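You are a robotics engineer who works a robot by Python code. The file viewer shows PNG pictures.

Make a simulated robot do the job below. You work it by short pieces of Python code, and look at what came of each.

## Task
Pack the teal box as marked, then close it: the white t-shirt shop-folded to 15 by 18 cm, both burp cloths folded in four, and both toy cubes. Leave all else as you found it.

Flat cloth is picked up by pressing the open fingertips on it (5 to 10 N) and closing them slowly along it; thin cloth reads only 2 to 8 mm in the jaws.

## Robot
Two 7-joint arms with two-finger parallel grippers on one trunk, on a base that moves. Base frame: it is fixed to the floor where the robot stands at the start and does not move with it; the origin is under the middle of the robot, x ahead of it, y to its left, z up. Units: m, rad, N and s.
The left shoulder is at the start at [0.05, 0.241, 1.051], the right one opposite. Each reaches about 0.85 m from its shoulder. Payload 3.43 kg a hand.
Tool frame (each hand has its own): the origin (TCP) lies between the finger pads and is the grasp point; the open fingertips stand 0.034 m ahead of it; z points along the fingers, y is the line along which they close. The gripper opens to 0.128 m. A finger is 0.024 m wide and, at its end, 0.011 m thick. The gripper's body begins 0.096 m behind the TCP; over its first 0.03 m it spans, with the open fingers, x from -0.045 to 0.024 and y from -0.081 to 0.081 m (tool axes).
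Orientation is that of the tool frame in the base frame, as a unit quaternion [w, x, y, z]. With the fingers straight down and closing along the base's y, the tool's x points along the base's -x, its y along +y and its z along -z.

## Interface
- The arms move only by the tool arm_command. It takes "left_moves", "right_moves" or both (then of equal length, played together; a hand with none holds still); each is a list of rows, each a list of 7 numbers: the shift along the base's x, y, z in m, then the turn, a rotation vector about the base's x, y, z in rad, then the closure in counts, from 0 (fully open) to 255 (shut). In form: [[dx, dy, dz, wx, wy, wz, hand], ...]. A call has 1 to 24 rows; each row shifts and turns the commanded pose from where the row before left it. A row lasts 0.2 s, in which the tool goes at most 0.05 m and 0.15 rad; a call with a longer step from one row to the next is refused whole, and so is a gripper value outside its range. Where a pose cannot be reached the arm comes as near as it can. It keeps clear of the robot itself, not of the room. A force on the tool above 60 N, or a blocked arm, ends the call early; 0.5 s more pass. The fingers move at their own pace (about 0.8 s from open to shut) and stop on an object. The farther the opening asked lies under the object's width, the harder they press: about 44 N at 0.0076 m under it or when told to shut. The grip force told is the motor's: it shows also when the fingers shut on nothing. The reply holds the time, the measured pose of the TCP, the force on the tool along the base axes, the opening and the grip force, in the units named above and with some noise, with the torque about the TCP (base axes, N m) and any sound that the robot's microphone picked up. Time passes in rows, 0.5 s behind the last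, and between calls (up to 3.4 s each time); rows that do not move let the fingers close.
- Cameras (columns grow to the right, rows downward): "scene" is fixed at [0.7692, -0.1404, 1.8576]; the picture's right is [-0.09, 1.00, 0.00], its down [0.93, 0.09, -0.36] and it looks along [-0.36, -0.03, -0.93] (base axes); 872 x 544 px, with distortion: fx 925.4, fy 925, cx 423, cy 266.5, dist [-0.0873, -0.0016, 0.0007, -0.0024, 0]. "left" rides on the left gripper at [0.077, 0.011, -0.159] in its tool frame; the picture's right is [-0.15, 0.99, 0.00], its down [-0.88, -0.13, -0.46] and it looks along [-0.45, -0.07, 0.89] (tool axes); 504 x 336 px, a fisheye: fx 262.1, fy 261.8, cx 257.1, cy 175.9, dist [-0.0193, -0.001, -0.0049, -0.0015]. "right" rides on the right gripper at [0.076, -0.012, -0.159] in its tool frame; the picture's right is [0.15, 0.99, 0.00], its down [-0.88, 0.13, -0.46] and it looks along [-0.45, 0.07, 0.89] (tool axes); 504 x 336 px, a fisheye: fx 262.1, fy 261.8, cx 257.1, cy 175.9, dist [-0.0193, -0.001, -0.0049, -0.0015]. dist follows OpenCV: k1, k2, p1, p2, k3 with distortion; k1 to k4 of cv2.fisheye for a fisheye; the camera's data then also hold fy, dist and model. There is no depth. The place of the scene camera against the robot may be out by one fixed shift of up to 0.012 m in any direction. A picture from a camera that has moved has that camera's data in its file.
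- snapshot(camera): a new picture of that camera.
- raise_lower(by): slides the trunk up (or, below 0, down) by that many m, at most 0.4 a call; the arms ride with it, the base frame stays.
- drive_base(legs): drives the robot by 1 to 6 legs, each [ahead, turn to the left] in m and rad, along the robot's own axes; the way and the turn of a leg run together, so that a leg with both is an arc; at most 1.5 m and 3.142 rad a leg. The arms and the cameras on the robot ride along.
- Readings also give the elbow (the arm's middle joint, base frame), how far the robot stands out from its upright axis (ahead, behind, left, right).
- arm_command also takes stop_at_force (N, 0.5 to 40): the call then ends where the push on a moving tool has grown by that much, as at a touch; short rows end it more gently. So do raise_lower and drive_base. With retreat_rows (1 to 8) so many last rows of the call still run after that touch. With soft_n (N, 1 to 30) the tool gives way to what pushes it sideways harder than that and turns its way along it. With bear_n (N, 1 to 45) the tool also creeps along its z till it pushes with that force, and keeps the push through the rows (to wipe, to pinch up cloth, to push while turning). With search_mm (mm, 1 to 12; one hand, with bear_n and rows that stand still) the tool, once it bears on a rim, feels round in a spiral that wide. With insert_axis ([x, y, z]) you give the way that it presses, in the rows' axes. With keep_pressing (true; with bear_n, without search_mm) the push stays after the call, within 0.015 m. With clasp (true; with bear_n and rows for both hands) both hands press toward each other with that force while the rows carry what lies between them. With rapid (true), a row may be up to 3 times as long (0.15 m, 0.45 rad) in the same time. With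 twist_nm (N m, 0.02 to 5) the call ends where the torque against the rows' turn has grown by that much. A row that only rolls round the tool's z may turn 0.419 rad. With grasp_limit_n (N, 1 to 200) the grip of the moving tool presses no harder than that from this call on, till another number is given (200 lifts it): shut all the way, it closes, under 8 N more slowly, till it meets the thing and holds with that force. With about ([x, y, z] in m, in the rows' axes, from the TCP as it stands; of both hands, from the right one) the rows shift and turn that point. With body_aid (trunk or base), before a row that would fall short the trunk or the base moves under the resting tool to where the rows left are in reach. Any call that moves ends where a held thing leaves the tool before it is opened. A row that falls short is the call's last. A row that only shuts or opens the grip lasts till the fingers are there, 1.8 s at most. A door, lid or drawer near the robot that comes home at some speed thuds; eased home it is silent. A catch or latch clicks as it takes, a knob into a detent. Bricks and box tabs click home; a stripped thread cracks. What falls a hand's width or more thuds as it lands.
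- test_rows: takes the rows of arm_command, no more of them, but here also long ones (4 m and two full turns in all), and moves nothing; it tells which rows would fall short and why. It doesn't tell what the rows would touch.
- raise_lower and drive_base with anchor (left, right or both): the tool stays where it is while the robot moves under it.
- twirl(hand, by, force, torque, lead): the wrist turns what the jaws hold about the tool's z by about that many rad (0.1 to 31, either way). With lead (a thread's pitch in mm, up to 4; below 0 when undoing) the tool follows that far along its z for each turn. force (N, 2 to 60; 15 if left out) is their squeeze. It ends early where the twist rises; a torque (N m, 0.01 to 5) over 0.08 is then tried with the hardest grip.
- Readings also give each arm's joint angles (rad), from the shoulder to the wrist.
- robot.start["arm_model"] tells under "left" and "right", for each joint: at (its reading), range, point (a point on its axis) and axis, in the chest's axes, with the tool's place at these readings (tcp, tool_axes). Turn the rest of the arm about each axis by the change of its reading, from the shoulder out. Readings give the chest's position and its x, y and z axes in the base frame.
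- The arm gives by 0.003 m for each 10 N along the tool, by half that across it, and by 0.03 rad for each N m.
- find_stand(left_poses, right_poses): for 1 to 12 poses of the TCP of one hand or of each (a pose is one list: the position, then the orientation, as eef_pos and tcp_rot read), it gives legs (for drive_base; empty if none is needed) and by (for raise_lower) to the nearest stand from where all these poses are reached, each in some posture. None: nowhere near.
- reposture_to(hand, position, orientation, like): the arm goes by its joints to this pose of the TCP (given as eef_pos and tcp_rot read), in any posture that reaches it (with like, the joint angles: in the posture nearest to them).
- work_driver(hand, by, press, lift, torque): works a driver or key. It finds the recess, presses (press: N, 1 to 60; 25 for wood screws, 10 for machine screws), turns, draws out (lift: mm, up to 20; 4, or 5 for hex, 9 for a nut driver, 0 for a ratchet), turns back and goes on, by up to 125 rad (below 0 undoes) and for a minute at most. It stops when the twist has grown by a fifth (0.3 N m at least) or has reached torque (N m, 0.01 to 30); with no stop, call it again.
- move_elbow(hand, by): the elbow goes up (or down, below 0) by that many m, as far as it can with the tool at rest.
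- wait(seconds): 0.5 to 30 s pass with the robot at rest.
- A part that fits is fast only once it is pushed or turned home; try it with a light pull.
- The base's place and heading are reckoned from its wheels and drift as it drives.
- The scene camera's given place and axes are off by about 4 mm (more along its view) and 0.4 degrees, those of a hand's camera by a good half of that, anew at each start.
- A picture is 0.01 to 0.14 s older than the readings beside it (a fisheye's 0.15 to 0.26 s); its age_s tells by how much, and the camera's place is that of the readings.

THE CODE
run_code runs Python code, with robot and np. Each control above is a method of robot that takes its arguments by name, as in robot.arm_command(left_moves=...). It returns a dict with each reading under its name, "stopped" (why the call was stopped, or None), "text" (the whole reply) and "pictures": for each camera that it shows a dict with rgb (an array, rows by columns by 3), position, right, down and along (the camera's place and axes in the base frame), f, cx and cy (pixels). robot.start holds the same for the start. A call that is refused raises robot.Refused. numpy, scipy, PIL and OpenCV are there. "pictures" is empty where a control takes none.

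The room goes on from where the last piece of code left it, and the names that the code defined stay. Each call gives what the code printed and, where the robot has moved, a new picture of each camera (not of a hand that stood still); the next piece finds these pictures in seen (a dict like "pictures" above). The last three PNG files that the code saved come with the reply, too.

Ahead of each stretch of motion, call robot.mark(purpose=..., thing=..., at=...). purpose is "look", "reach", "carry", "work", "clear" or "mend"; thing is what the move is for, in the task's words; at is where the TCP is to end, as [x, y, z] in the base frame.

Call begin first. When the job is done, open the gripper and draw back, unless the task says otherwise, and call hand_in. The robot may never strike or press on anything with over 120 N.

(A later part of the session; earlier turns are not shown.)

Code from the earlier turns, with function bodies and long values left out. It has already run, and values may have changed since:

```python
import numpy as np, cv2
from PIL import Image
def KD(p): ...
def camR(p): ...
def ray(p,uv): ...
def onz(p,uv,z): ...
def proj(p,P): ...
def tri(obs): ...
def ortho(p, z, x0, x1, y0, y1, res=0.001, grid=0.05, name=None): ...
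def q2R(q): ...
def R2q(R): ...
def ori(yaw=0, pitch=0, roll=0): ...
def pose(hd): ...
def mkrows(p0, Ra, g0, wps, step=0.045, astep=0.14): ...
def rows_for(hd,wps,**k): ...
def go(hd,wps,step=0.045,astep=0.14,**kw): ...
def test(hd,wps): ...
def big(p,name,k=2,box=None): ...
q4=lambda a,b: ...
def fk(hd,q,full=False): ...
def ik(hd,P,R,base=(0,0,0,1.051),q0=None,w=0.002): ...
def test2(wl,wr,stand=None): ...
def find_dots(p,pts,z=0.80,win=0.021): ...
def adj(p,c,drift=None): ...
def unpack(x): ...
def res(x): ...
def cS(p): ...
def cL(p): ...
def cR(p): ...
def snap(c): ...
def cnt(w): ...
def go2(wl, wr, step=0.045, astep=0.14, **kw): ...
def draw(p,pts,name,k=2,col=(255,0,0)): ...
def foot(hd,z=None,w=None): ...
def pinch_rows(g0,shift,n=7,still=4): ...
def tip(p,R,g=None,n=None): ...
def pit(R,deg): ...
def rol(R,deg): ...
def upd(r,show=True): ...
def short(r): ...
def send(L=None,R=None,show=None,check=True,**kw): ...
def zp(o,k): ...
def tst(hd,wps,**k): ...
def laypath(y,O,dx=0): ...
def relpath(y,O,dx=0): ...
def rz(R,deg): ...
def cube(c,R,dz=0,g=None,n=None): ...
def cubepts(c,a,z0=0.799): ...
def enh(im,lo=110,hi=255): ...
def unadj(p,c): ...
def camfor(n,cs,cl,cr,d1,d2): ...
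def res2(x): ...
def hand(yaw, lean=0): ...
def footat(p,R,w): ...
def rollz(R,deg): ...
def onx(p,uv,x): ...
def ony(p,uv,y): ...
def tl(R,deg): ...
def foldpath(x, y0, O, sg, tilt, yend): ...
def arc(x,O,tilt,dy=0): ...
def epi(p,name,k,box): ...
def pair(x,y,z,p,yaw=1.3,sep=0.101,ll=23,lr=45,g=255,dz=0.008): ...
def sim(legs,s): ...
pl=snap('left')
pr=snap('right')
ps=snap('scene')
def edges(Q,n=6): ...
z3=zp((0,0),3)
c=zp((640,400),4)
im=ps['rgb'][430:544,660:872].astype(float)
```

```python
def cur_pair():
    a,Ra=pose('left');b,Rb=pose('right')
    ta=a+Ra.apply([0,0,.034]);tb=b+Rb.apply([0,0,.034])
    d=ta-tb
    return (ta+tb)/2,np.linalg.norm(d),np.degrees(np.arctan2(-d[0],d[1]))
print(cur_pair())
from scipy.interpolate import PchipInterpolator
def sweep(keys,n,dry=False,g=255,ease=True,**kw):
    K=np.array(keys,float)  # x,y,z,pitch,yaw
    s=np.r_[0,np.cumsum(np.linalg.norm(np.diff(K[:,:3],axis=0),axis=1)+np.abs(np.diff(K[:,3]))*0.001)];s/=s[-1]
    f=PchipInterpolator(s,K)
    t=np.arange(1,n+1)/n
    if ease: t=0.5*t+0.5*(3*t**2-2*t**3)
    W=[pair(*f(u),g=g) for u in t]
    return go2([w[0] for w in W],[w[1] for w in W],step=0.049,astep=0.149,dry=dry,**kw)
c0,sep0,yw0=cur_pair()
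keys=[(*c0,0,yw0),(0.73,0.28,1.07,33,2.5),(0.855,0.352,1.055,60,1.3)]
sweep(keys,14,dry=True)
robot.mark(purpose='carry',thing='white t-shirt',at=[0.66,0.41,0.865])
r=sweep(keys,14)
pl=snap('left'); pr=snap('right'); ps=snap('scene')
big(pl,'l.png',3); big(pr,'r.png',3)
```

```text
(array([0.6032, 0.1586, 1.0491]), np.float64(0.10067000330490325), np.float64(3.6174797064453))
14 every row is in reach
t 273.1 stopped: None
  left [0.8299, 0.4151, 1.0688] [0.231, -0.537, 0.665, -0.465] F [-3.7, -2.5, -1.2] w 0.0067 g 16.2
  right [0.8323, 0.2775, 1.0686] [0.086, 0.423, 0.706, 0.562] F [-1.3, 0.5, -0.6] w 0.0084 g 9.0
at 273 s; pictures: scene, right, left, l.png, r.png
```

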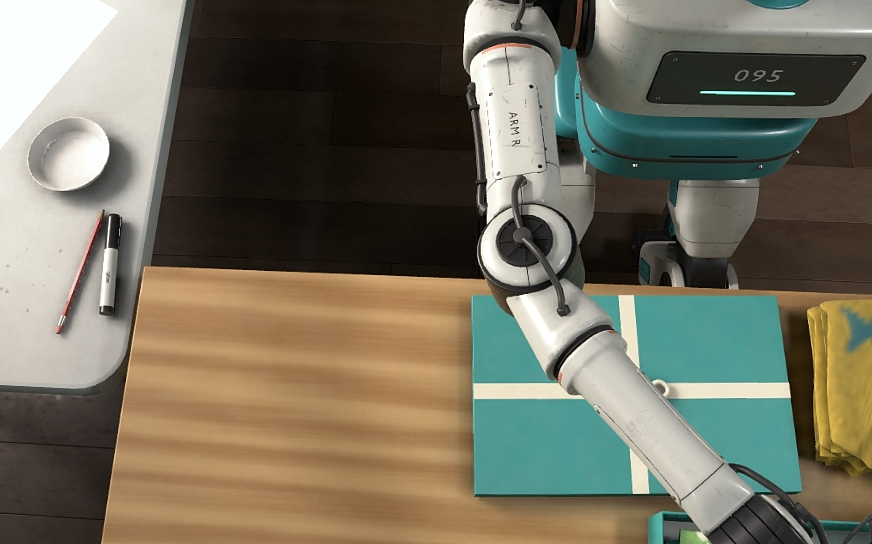

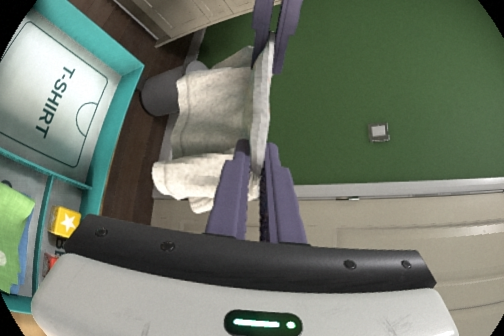

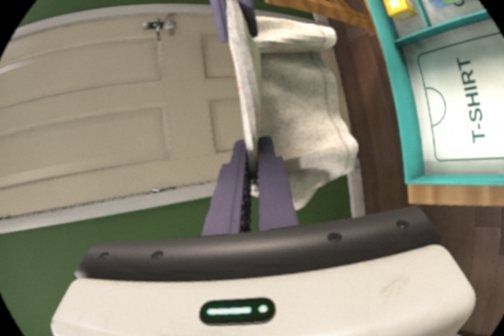

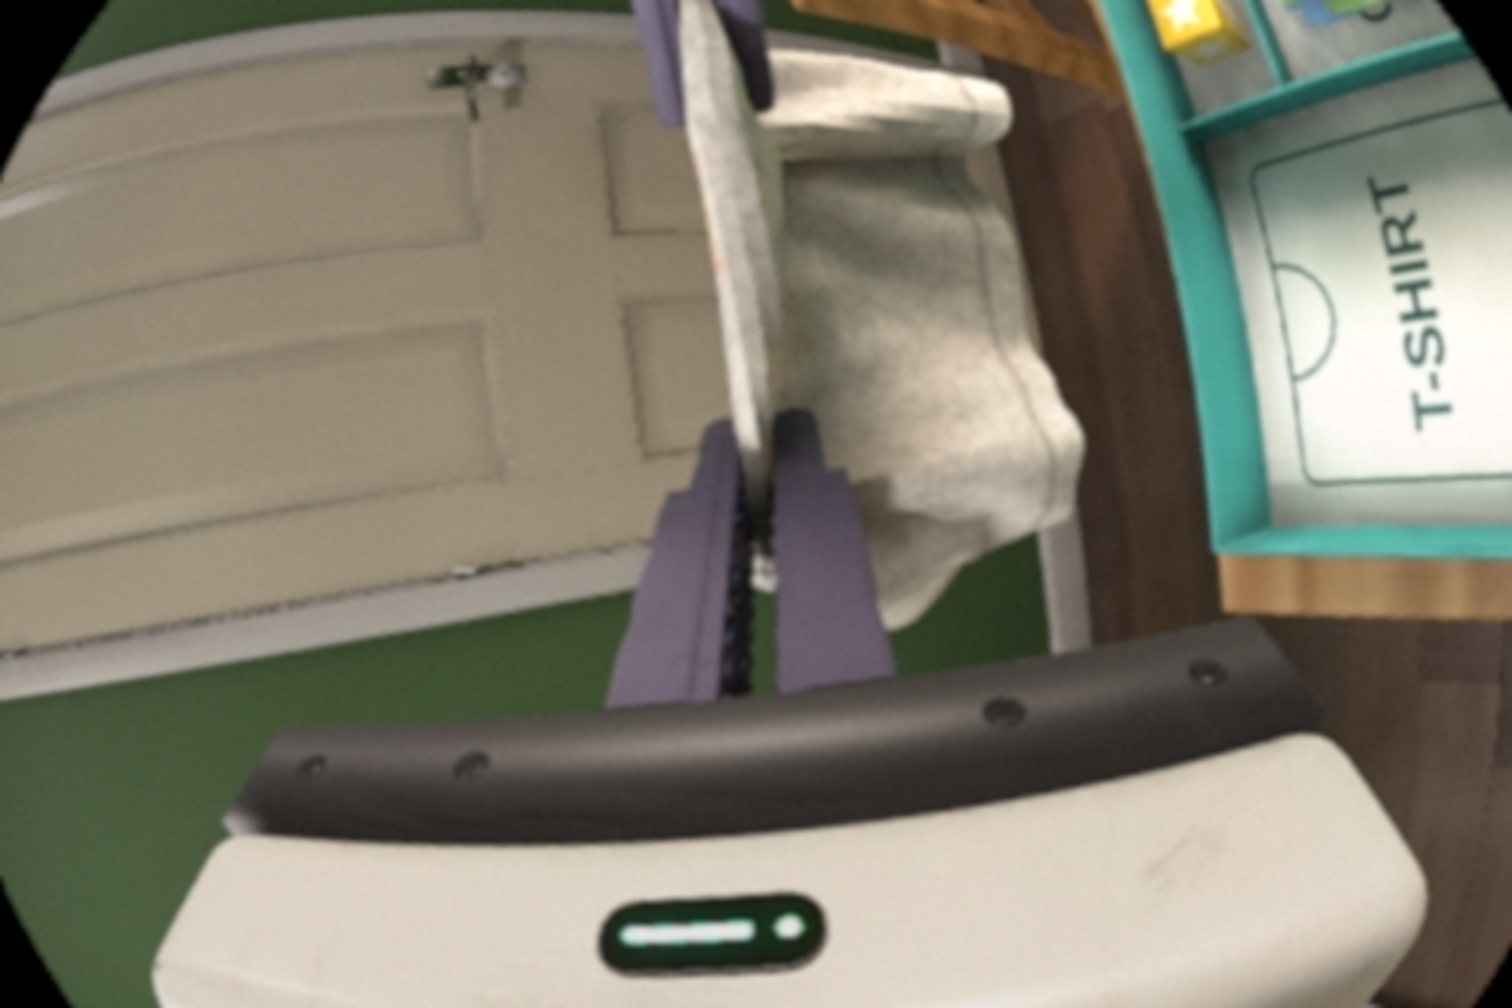

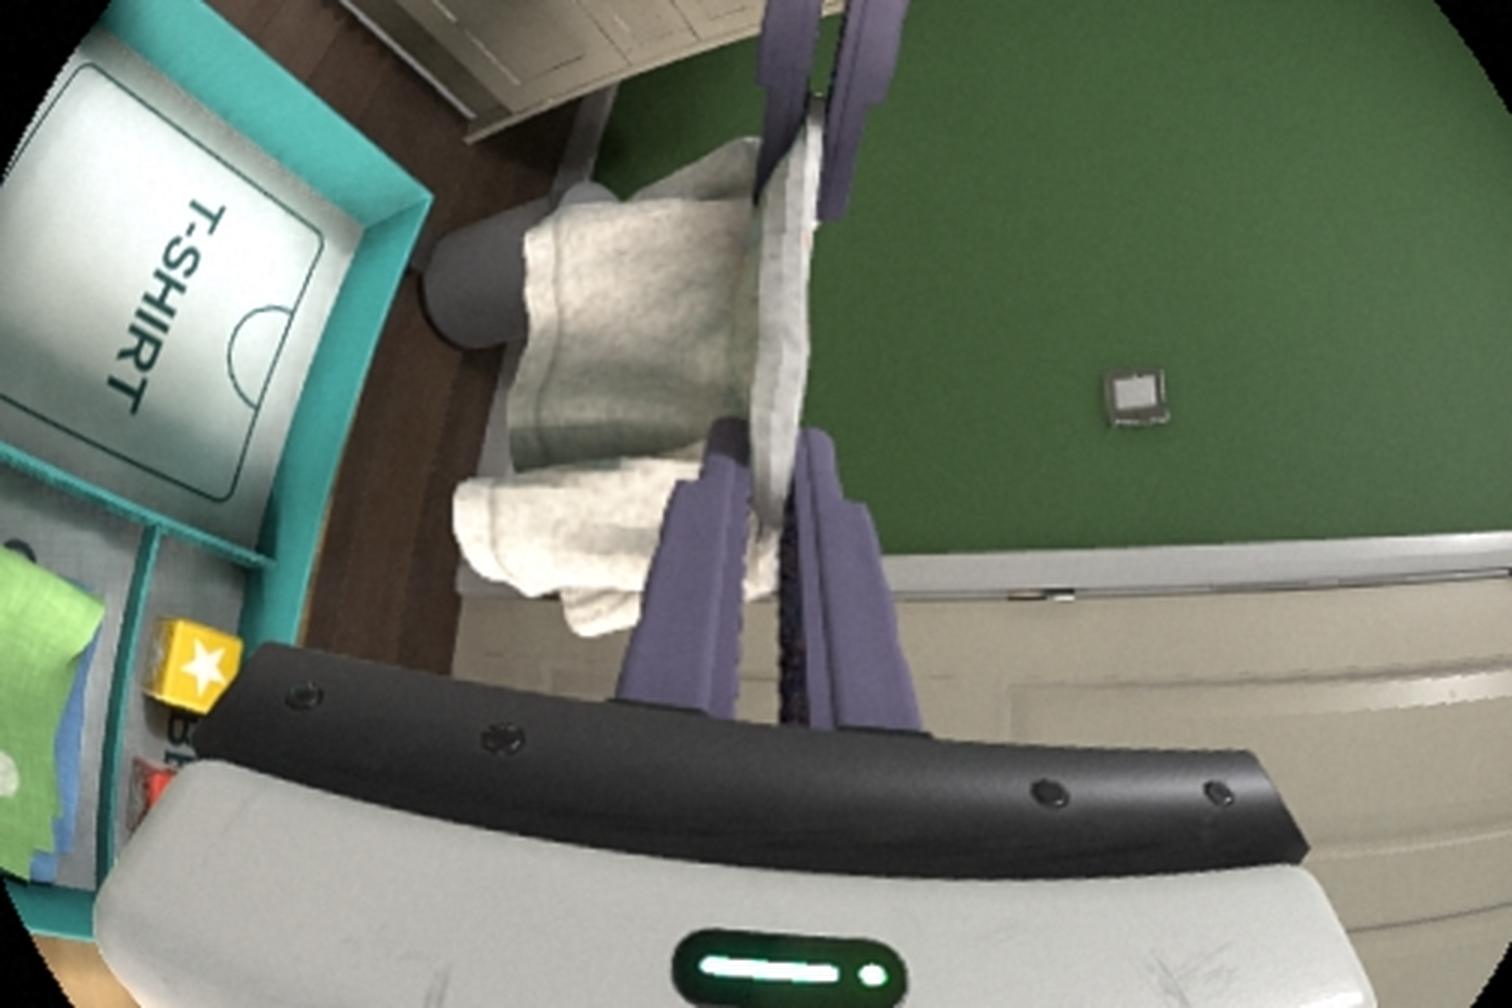

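```python
print('ridge',tri([(pl,z3(1010,108)),(pr,z3(455,505))]))
print('hem bulge +y',tri([(pl,z3(1083,440)),(pr,z3(526,285))]))
print('hem corner +y',tri([(pl,z3(1072,515)),(pr,z3(527,236))]))
print('hem corner +y b',tri([(pl,z3(1040,530)),(pr,z3(560,205))]))
print('hem mid',tri([(pl,z3(1008,220)),(pr,z3(508,420))]))
print('lobe',tri([(pl,z3(880,632)),(pr,z3(745,138))]))
print('FL',tri([(pl,z3(1214,552)),(pr,z3(433,196))]))
print('FL floor',tri([(pl,z3(1270,526)),(pr,z3(364,227))]))
print('div top far',tri([(pl,z3(1182,128)),(pr,z3(272,567))]))
print('collar mark',tri([(pl,z3(1272,265)),(pr,z3(256,408))]),tri([(pl,z3(1293,380)),(pr,z3(293,313))]))
for x in (0.88,0.90,0.92): print(x,onx(pr,z3(580,634),x),onx(pl,z3(900,628),x))
big(pl,'l.png',6,(230,0,380,220)); big(pr,'r.png',6,(140,30,290,220))
```

```text
ridge (array([0.8412, 0.2916, 0.9492]), [0.0001, 0.0001])
hem bulge +y (array([0.8699, 0.411 , 0.9132]), [0.0037, 0.0037])
hem corner +y (array([0.8717, 0.4396, 0.9113]), [0.0036, 0.0036])
hem corner +y b (array([0.8616, 0.4407, 0.9395]), [0.0044, 0.0044])
hem mid (array([0.8554, 0.3303, 0.948 ]), [0.0007, 0.0007])
lobe (array([0.8685, 0.4624, 1.0164]), [0.0018, 0.0018])
FL (array([0.8418, 0.4631, 0.8578]), [0.0003, 0.0003])
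FL floor (array([0.839 , 0.4599, 0.8054]), [0.0012, 0.0012])
div top far (array([0.8445, 0.2719, 0.8252]), [0.0004, 0.0004])
collar mark (array([0.8216, 0.3411, 0.8053]), [0.0008, 0.0008]) (array([0.8213, 0.3939, 0.8036]), [0.0004, 0.0004])
0.88 [[0.88   0.2593 0.9809]] [[0.88   0.4665 0.9985]]
0.9 [[0.9    0.2637 0.9646]] [[0.9    0.4723 0.9847]]
0.92 [[0.92   0.268  0.9482]] [[0.92   0.478  0.9709]]
at 273 s; pictures: l.png, r.png
```

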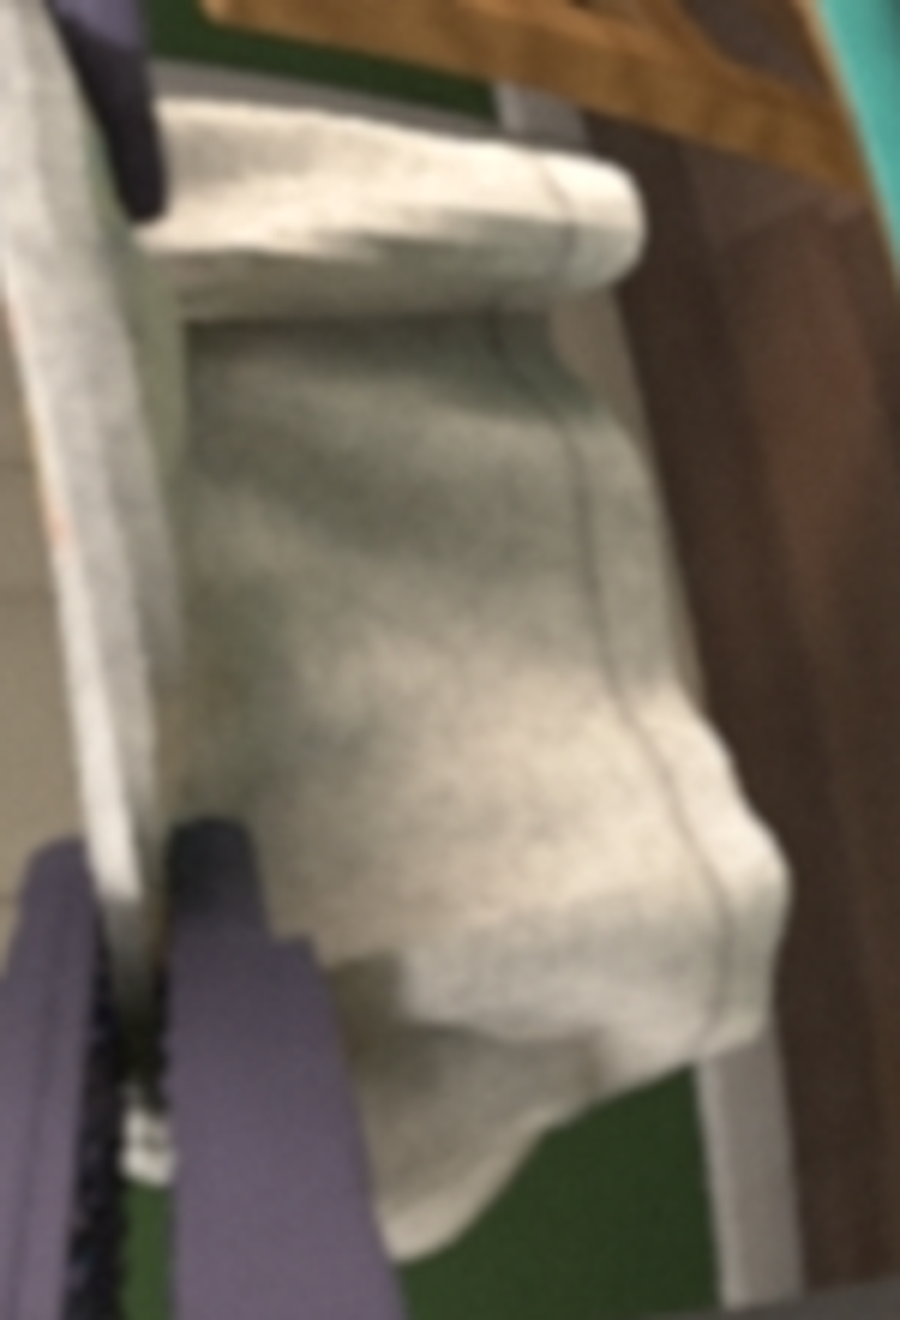

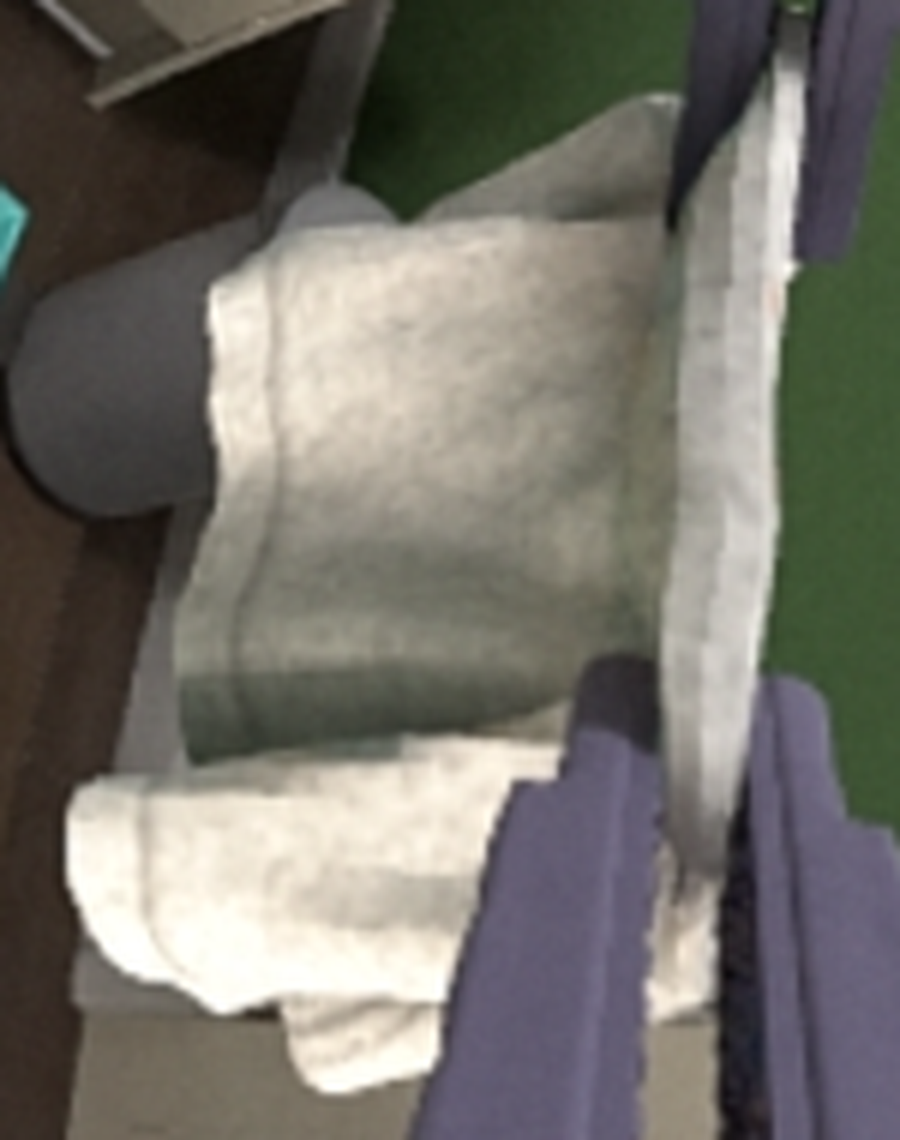

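```python
c0,sep0,yw0=cur_pair()
keys=[(*c0,60,1.3),(0.866,0.353,1.0,63,1.3),(0.858,0.354,0.95,60,1.3),(0.80,0.355,0.908,46,1.3),(0.735,0.355,0.876,33,1.3)]
sweep(keys,17,dry=True)
robot.mark(purpose='carry',thing='white t-shirt',at=[0.665,0.418,0.865])
r=sweep(keys,17)
pl=snap('left'); pr=snap('right'); ps=snap('scene')
big(pl,'l.png',3); big(pr,'r.png',3)
```

```text
17 every row is in reach
t 278.6 stopped: None
  left [0.718, 0.418, 0.899] [0.067, -0.632, 0.696, -0.333] F [-0.1, -0.3, 1.8] w 0.0067 g 17.1
  right [0.721, 0.2792, 0.8999] [-0.076, 0.542, 0.709, 0.445] F [1.1, 2.4, 1.2] w 0.0084 g 9.2
at 279 s; pictures: scene, right, left, l.png, r.png
```

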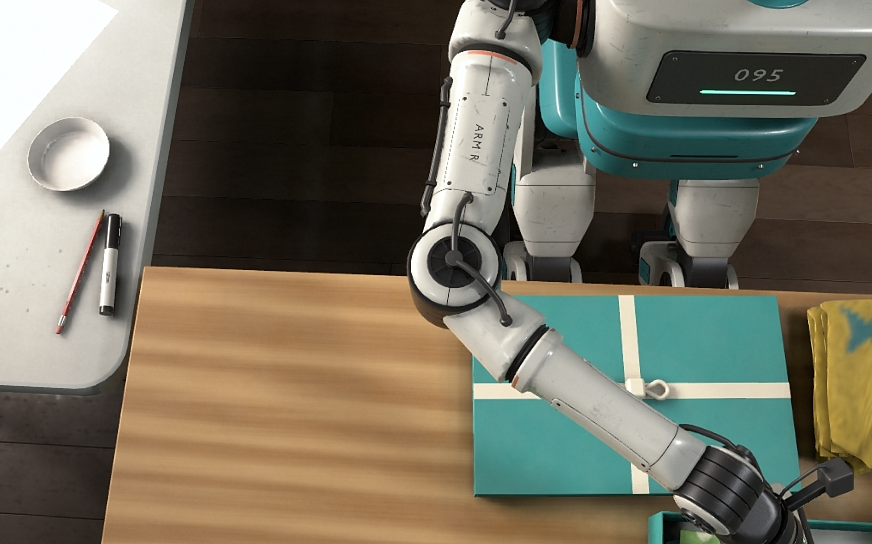

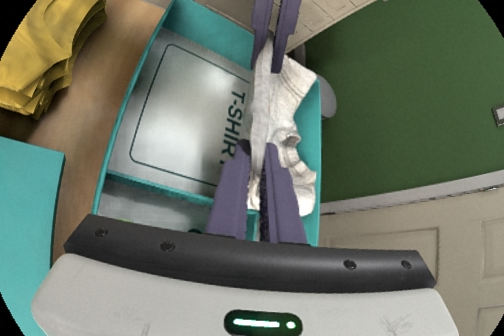

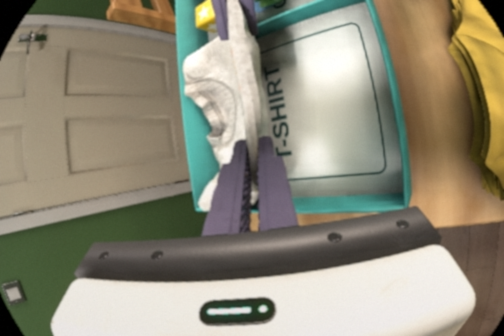

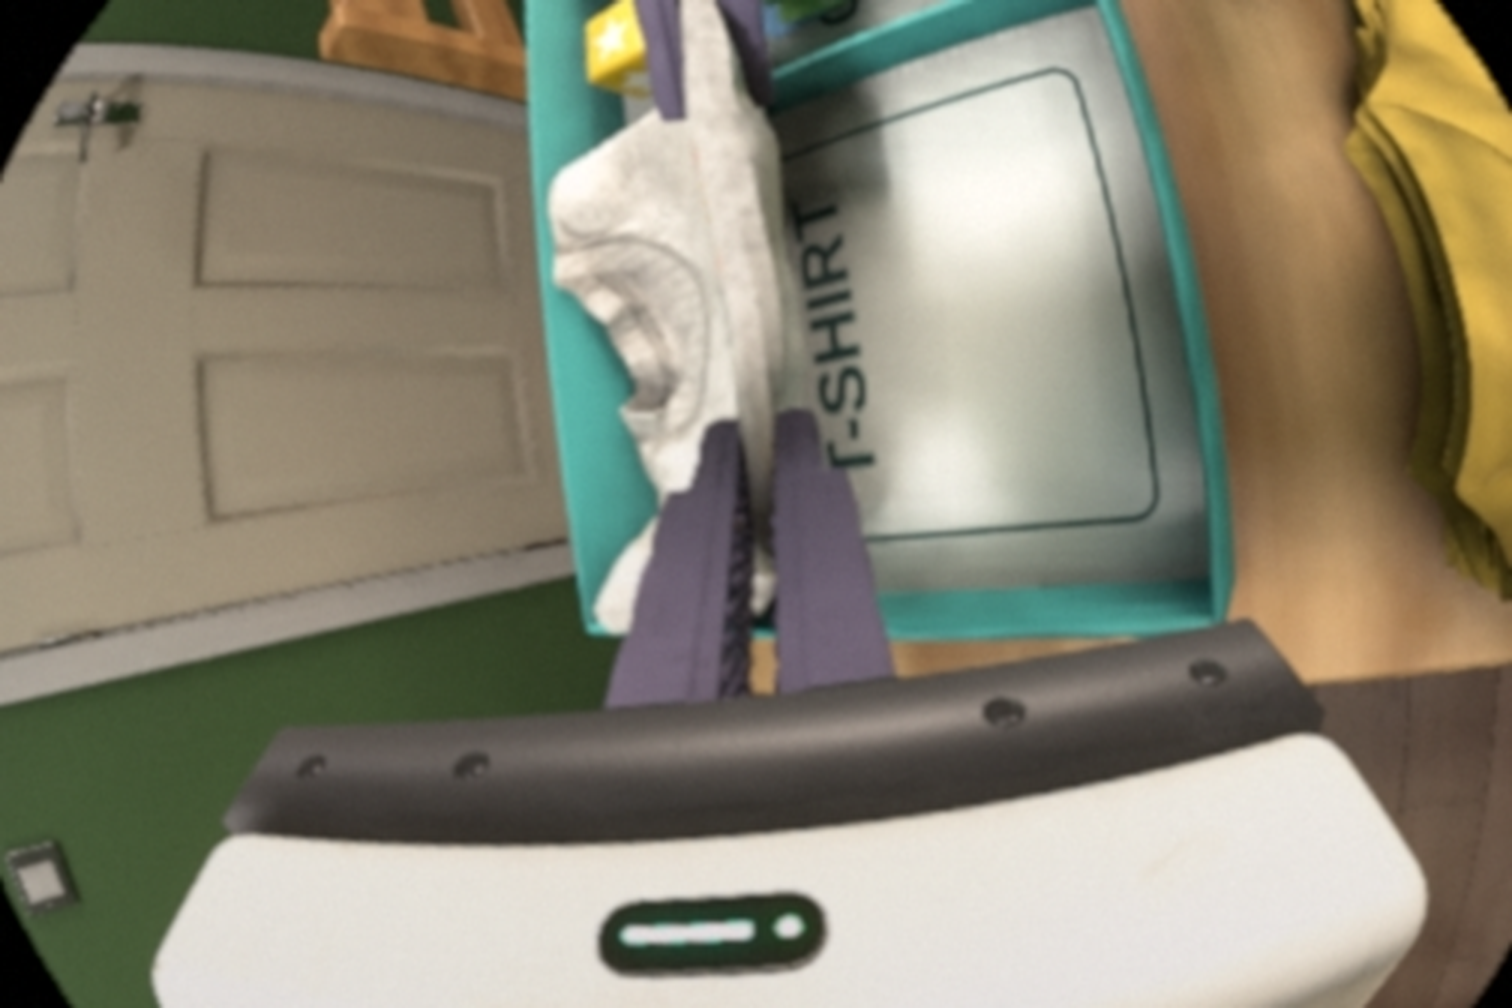

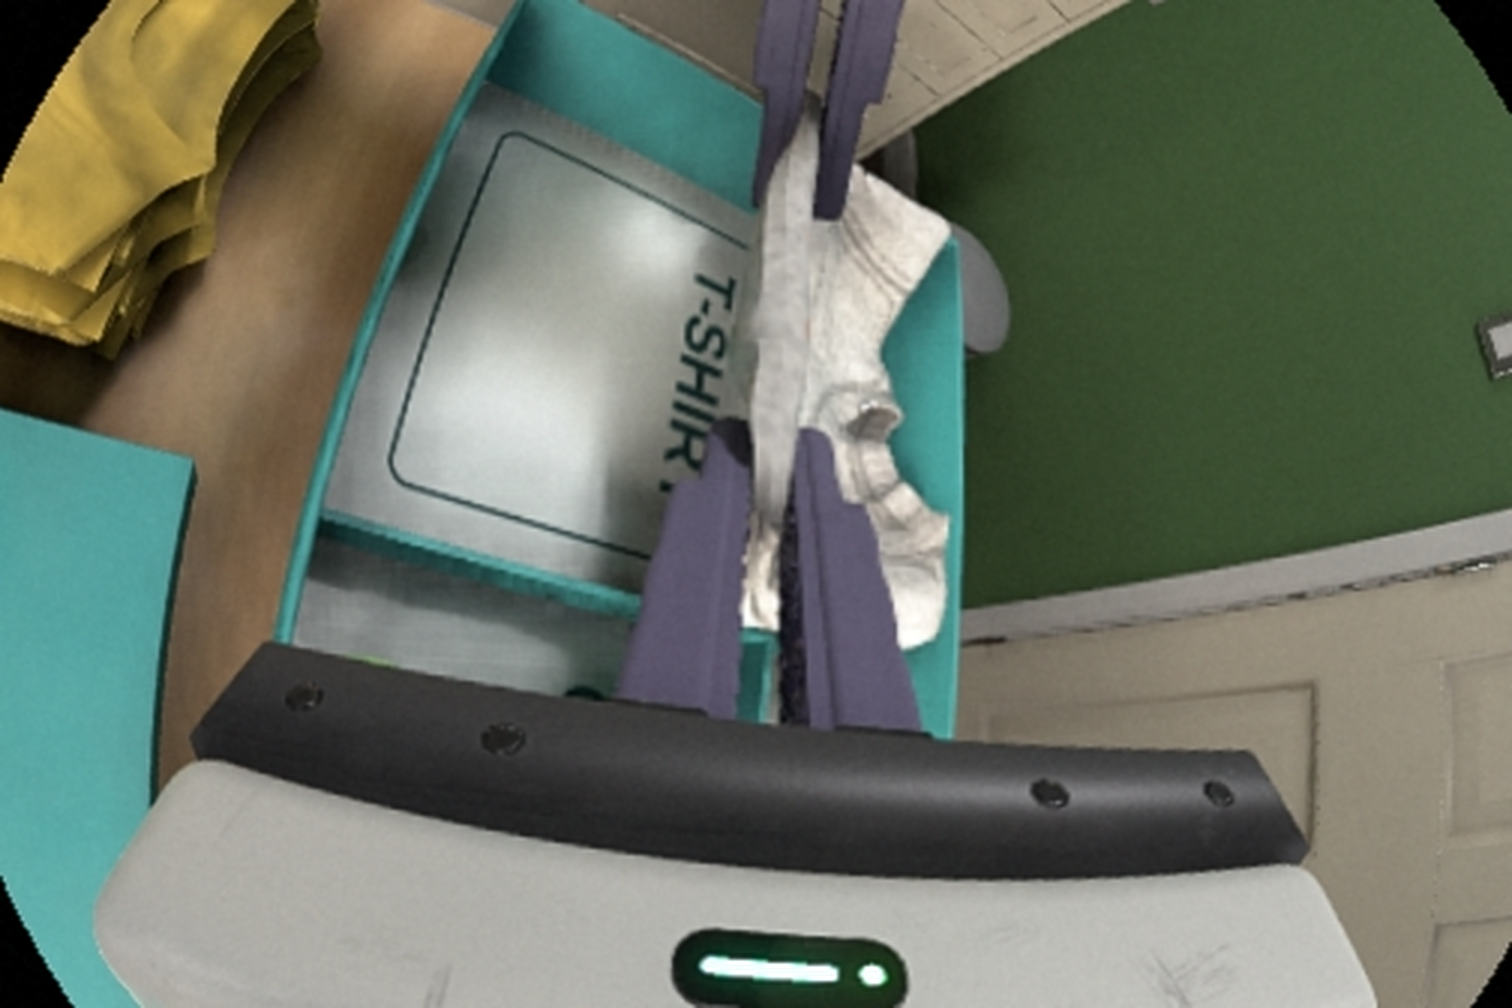

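```python
big(pl,'l.png',7,(170,20,290,220)); big(pr,'r.png',7,(235,30,335,230))
print('sleeve tip',tri([(pl,z3(596,612)),(pr,z3(950,228))]))
print('collar +y end',tri([(pl,z3(621,408)),(pr,z3(902,412))]))
print('collar -y end',tri([(pl,z3(556,283)),(pr,z3(950,516))]))
print('shoulder -y',tri([(pl,z3(552,185)),(pr,z3(940,632))]))
print('shoulder +y dip',tri([(pl,z3(662,508)),(pr,z3(882,350))]))
```

```text
sleeve tip (array([0.8195, 0.4522, 0.8696]), [0.0009, 0.0009])
collar +y end (array([0.8346, 0.3788, 0.8312]), [0.0007, 0.0007])
collar -y end (array([0.8398, 0.3279, 0.8549]), [0.0011, 0.0011])
shoulder -y (array([0.8441, 0.2834, 0.8499]), [0.0008, 0.0008])
shoulder +y dip (array([0.8391, 0.4208, 0.811 ]), [0.0013, 0.0013])
at 279 s; pictures: l.png, r.png
```

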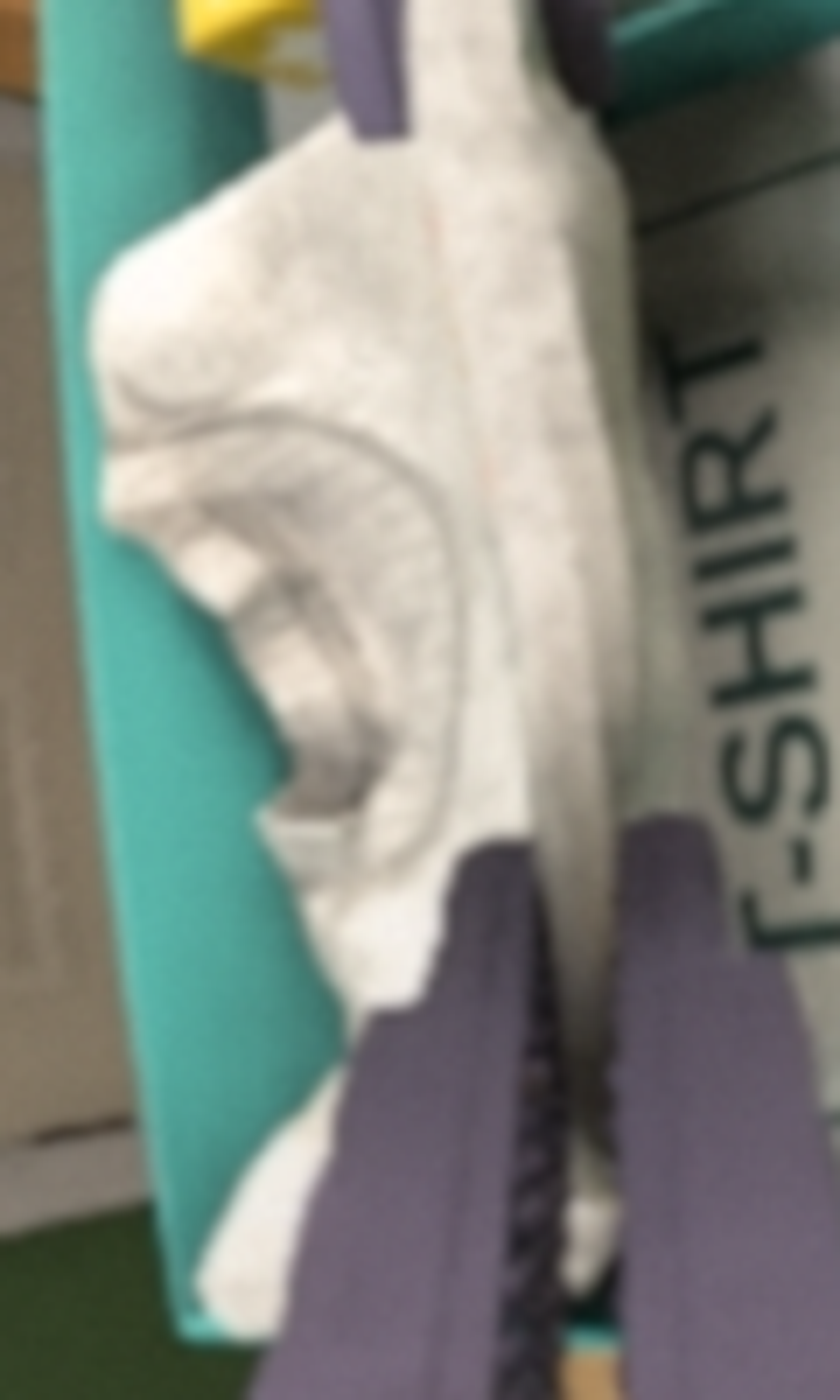

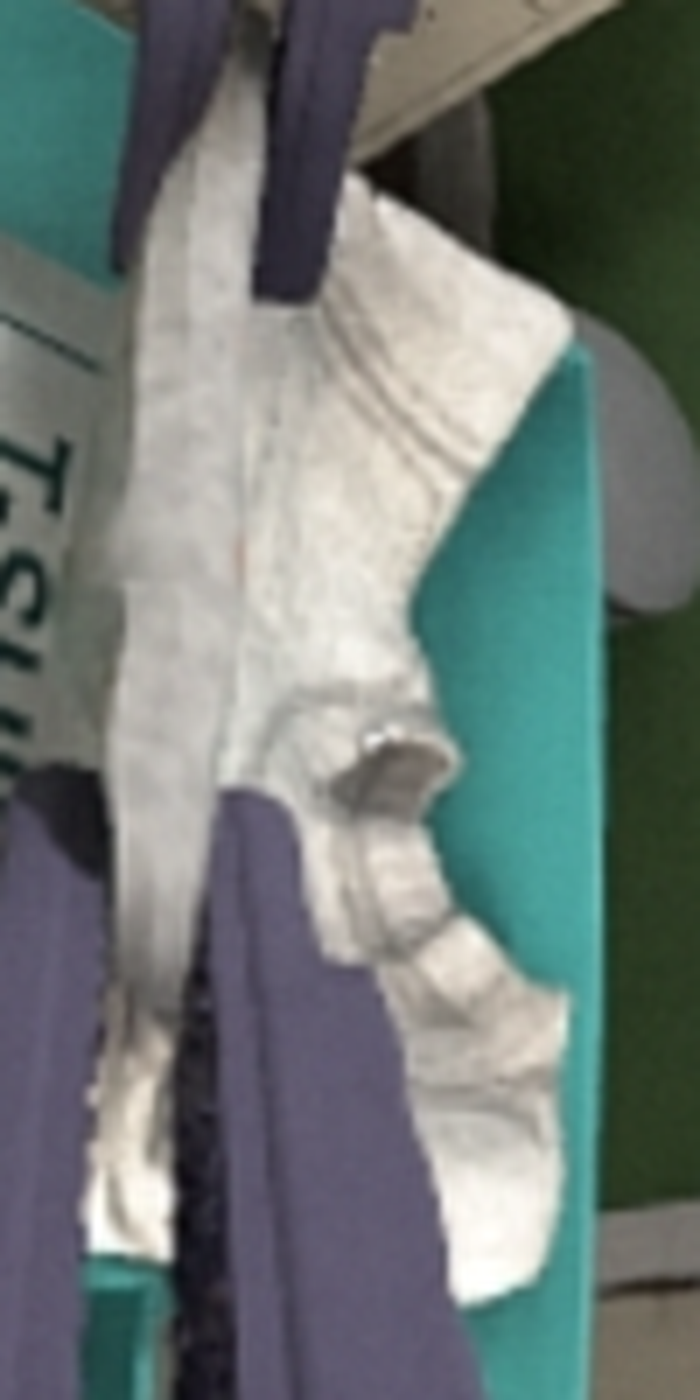

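```python
c0,sep0,yw0=cur_pair()
keys=[(*c0,33,1.3),(0.705,0.355,0.858,31,1.3),(0.684,0.355,0.838,30,1.3)]
sweep(keys,6,dry=True)
r=sweep(keys,6)
pl=snap('left'); pr=snap('right'); ps=snap('scene')
big(pl,'l.png',3); big(pr,'r.png',3)
```

```text
6 every row is in reach
t 280.4 stopped: None
  left [0.6696, 0.4189, 0.8613] [0.043, -0.642, 0.699, -0.313] F [-1.4, -0.4, -0.2] w 0.0067 g 16.4
  right [0.6722, 0.2802, 0.8624] [-0.099, 0.552, 0.707, 0.43] F [1.7, 2.4, 0.2] w 0.0084 g 8.8
at 280 s; pictures: scene, right, left, l.png, r.png
```

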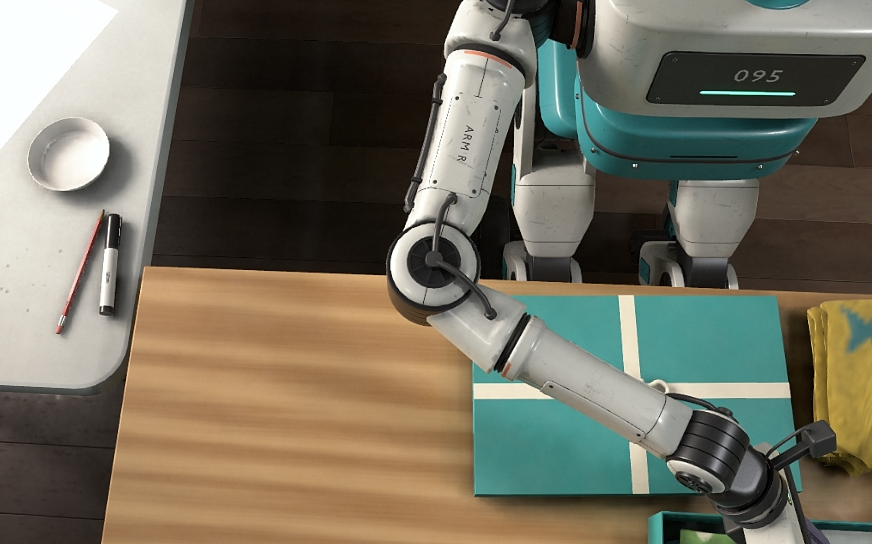

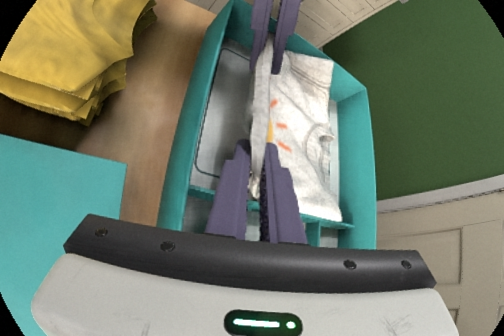

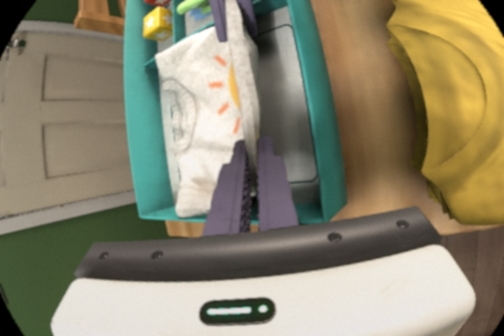

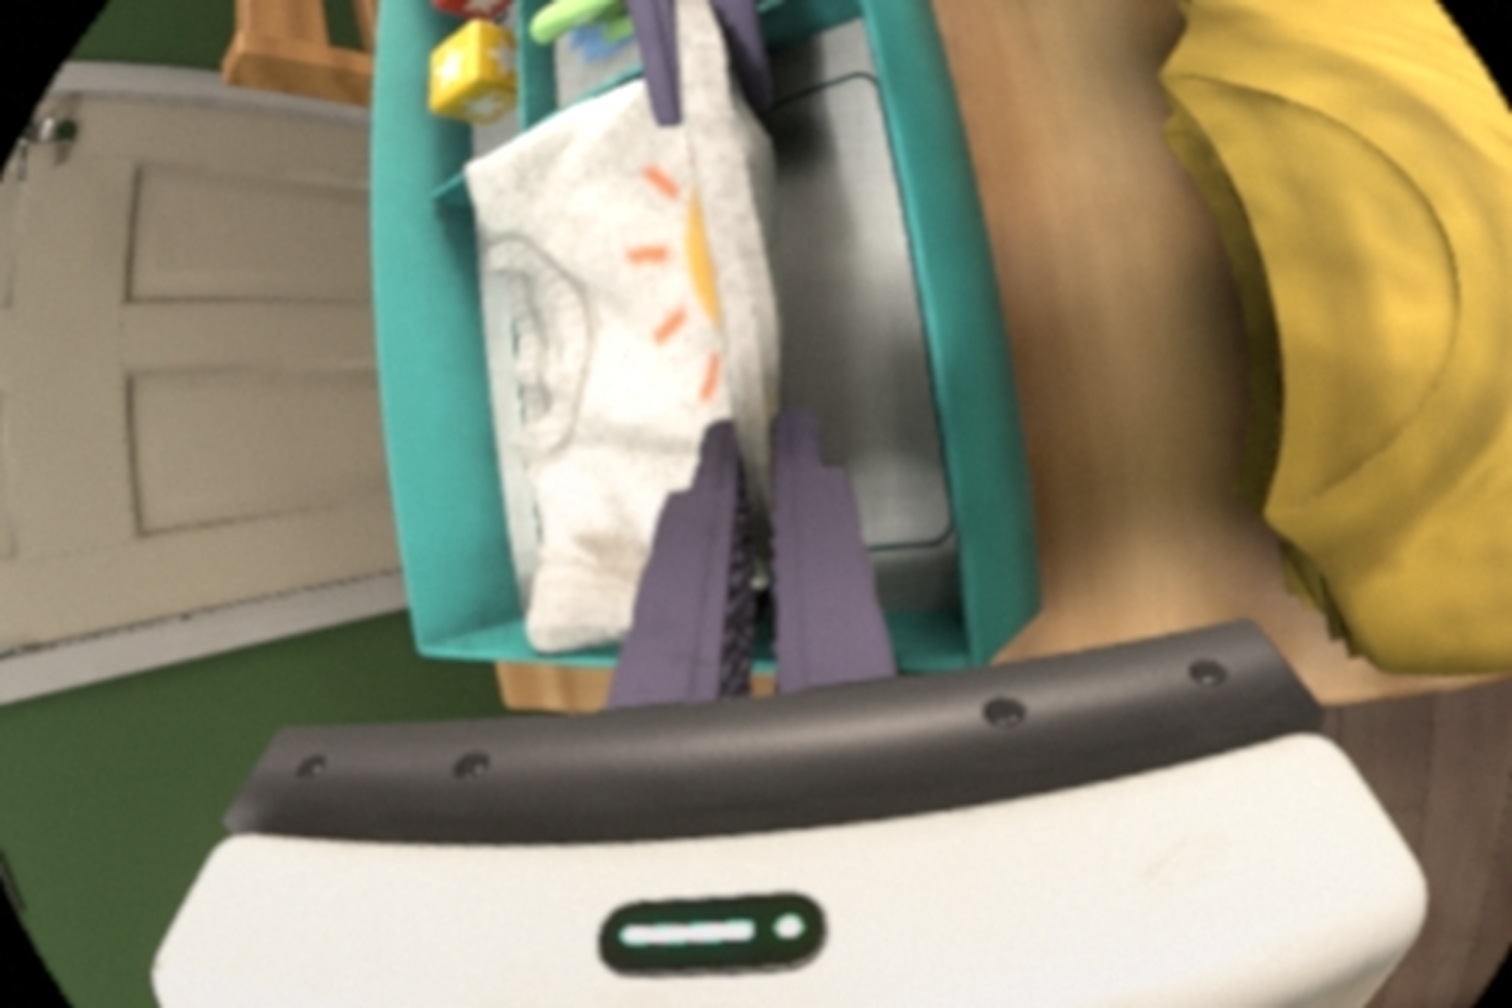

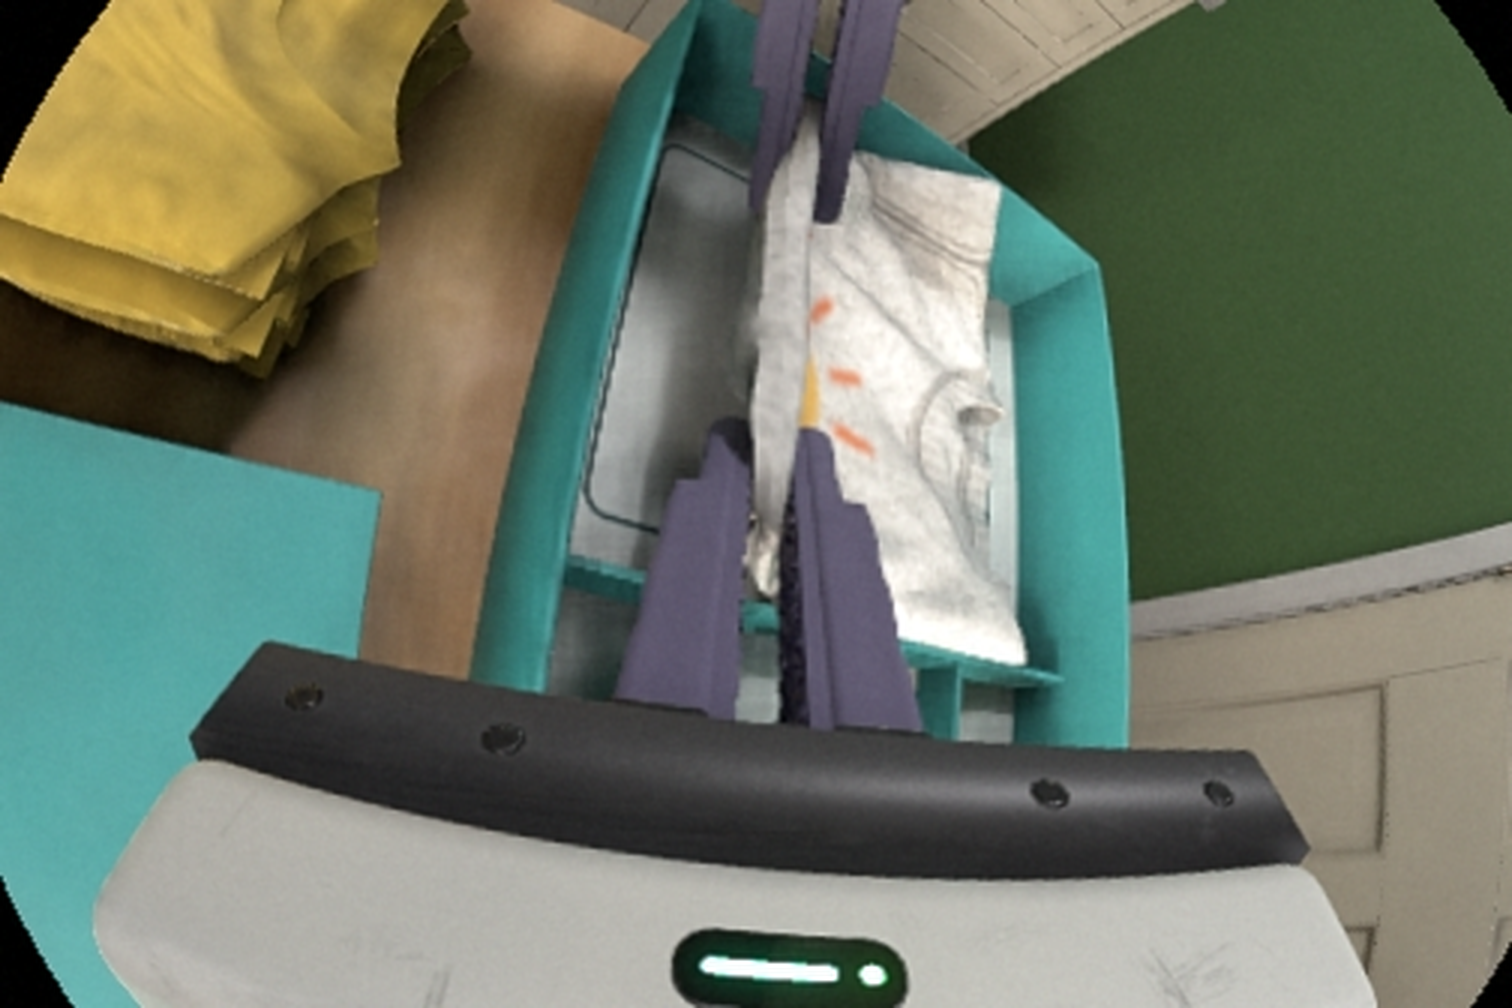

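```python
for nm,a_,b_ in [('ray1',(661,183),(853,438)),('ray2',(647,255),(846,377)),('ray3',(671,326),(820,312)),('shoulder-y',(467,166),(1026,660)),('sleeve corner',(535,648),(1001,184)),('collar front',(592,320),(918,440)),('shoulder+y',(540,500),(985,335)),('collar+y',(522,432),(1002,410))]:
    print(nm,tri([(pl,z3(*a_)),(pr,z3(*b_))]))
big(pl,'l.png',7,(135,20,265,230)); big(pr,'r.png',7,(240,30,370,235))
ortho(pl,0.82,0.62,0.86,0.25,0.48,0.00025,grid=0.02,name='o.png')
```

```text
ray1 (array([0.708 , 0.3222, 0.8418]), [0.0032, 0.0032])
ray2 (array([0.71  , 0.344 , 0.8412]), [0.0017, 0.0017])
ray3 (array([0.7027, 0.3664, 0.8383]), [0.0043, 0.0043])
shoulder-y (array([0.8085, 0.2745, 0.835 ]), [0.0007, 0.0007])
sleeve corner (array([0.7643, 0.4576, 0.8596]), [0.0013, 0.0013])
collar front (array([0.7622, 0.3503, 0.8173]), [0.001, 0.001])
shoulder+y (array([0.7937, 0.4115, 0.8236]), [0.0011, 0.0011])
collar+y (array([0.8101, 0.384 , 0.8171]), [0.0027, 0.0027])
at 280 s; pictures: l.png, r.png, o.png
```

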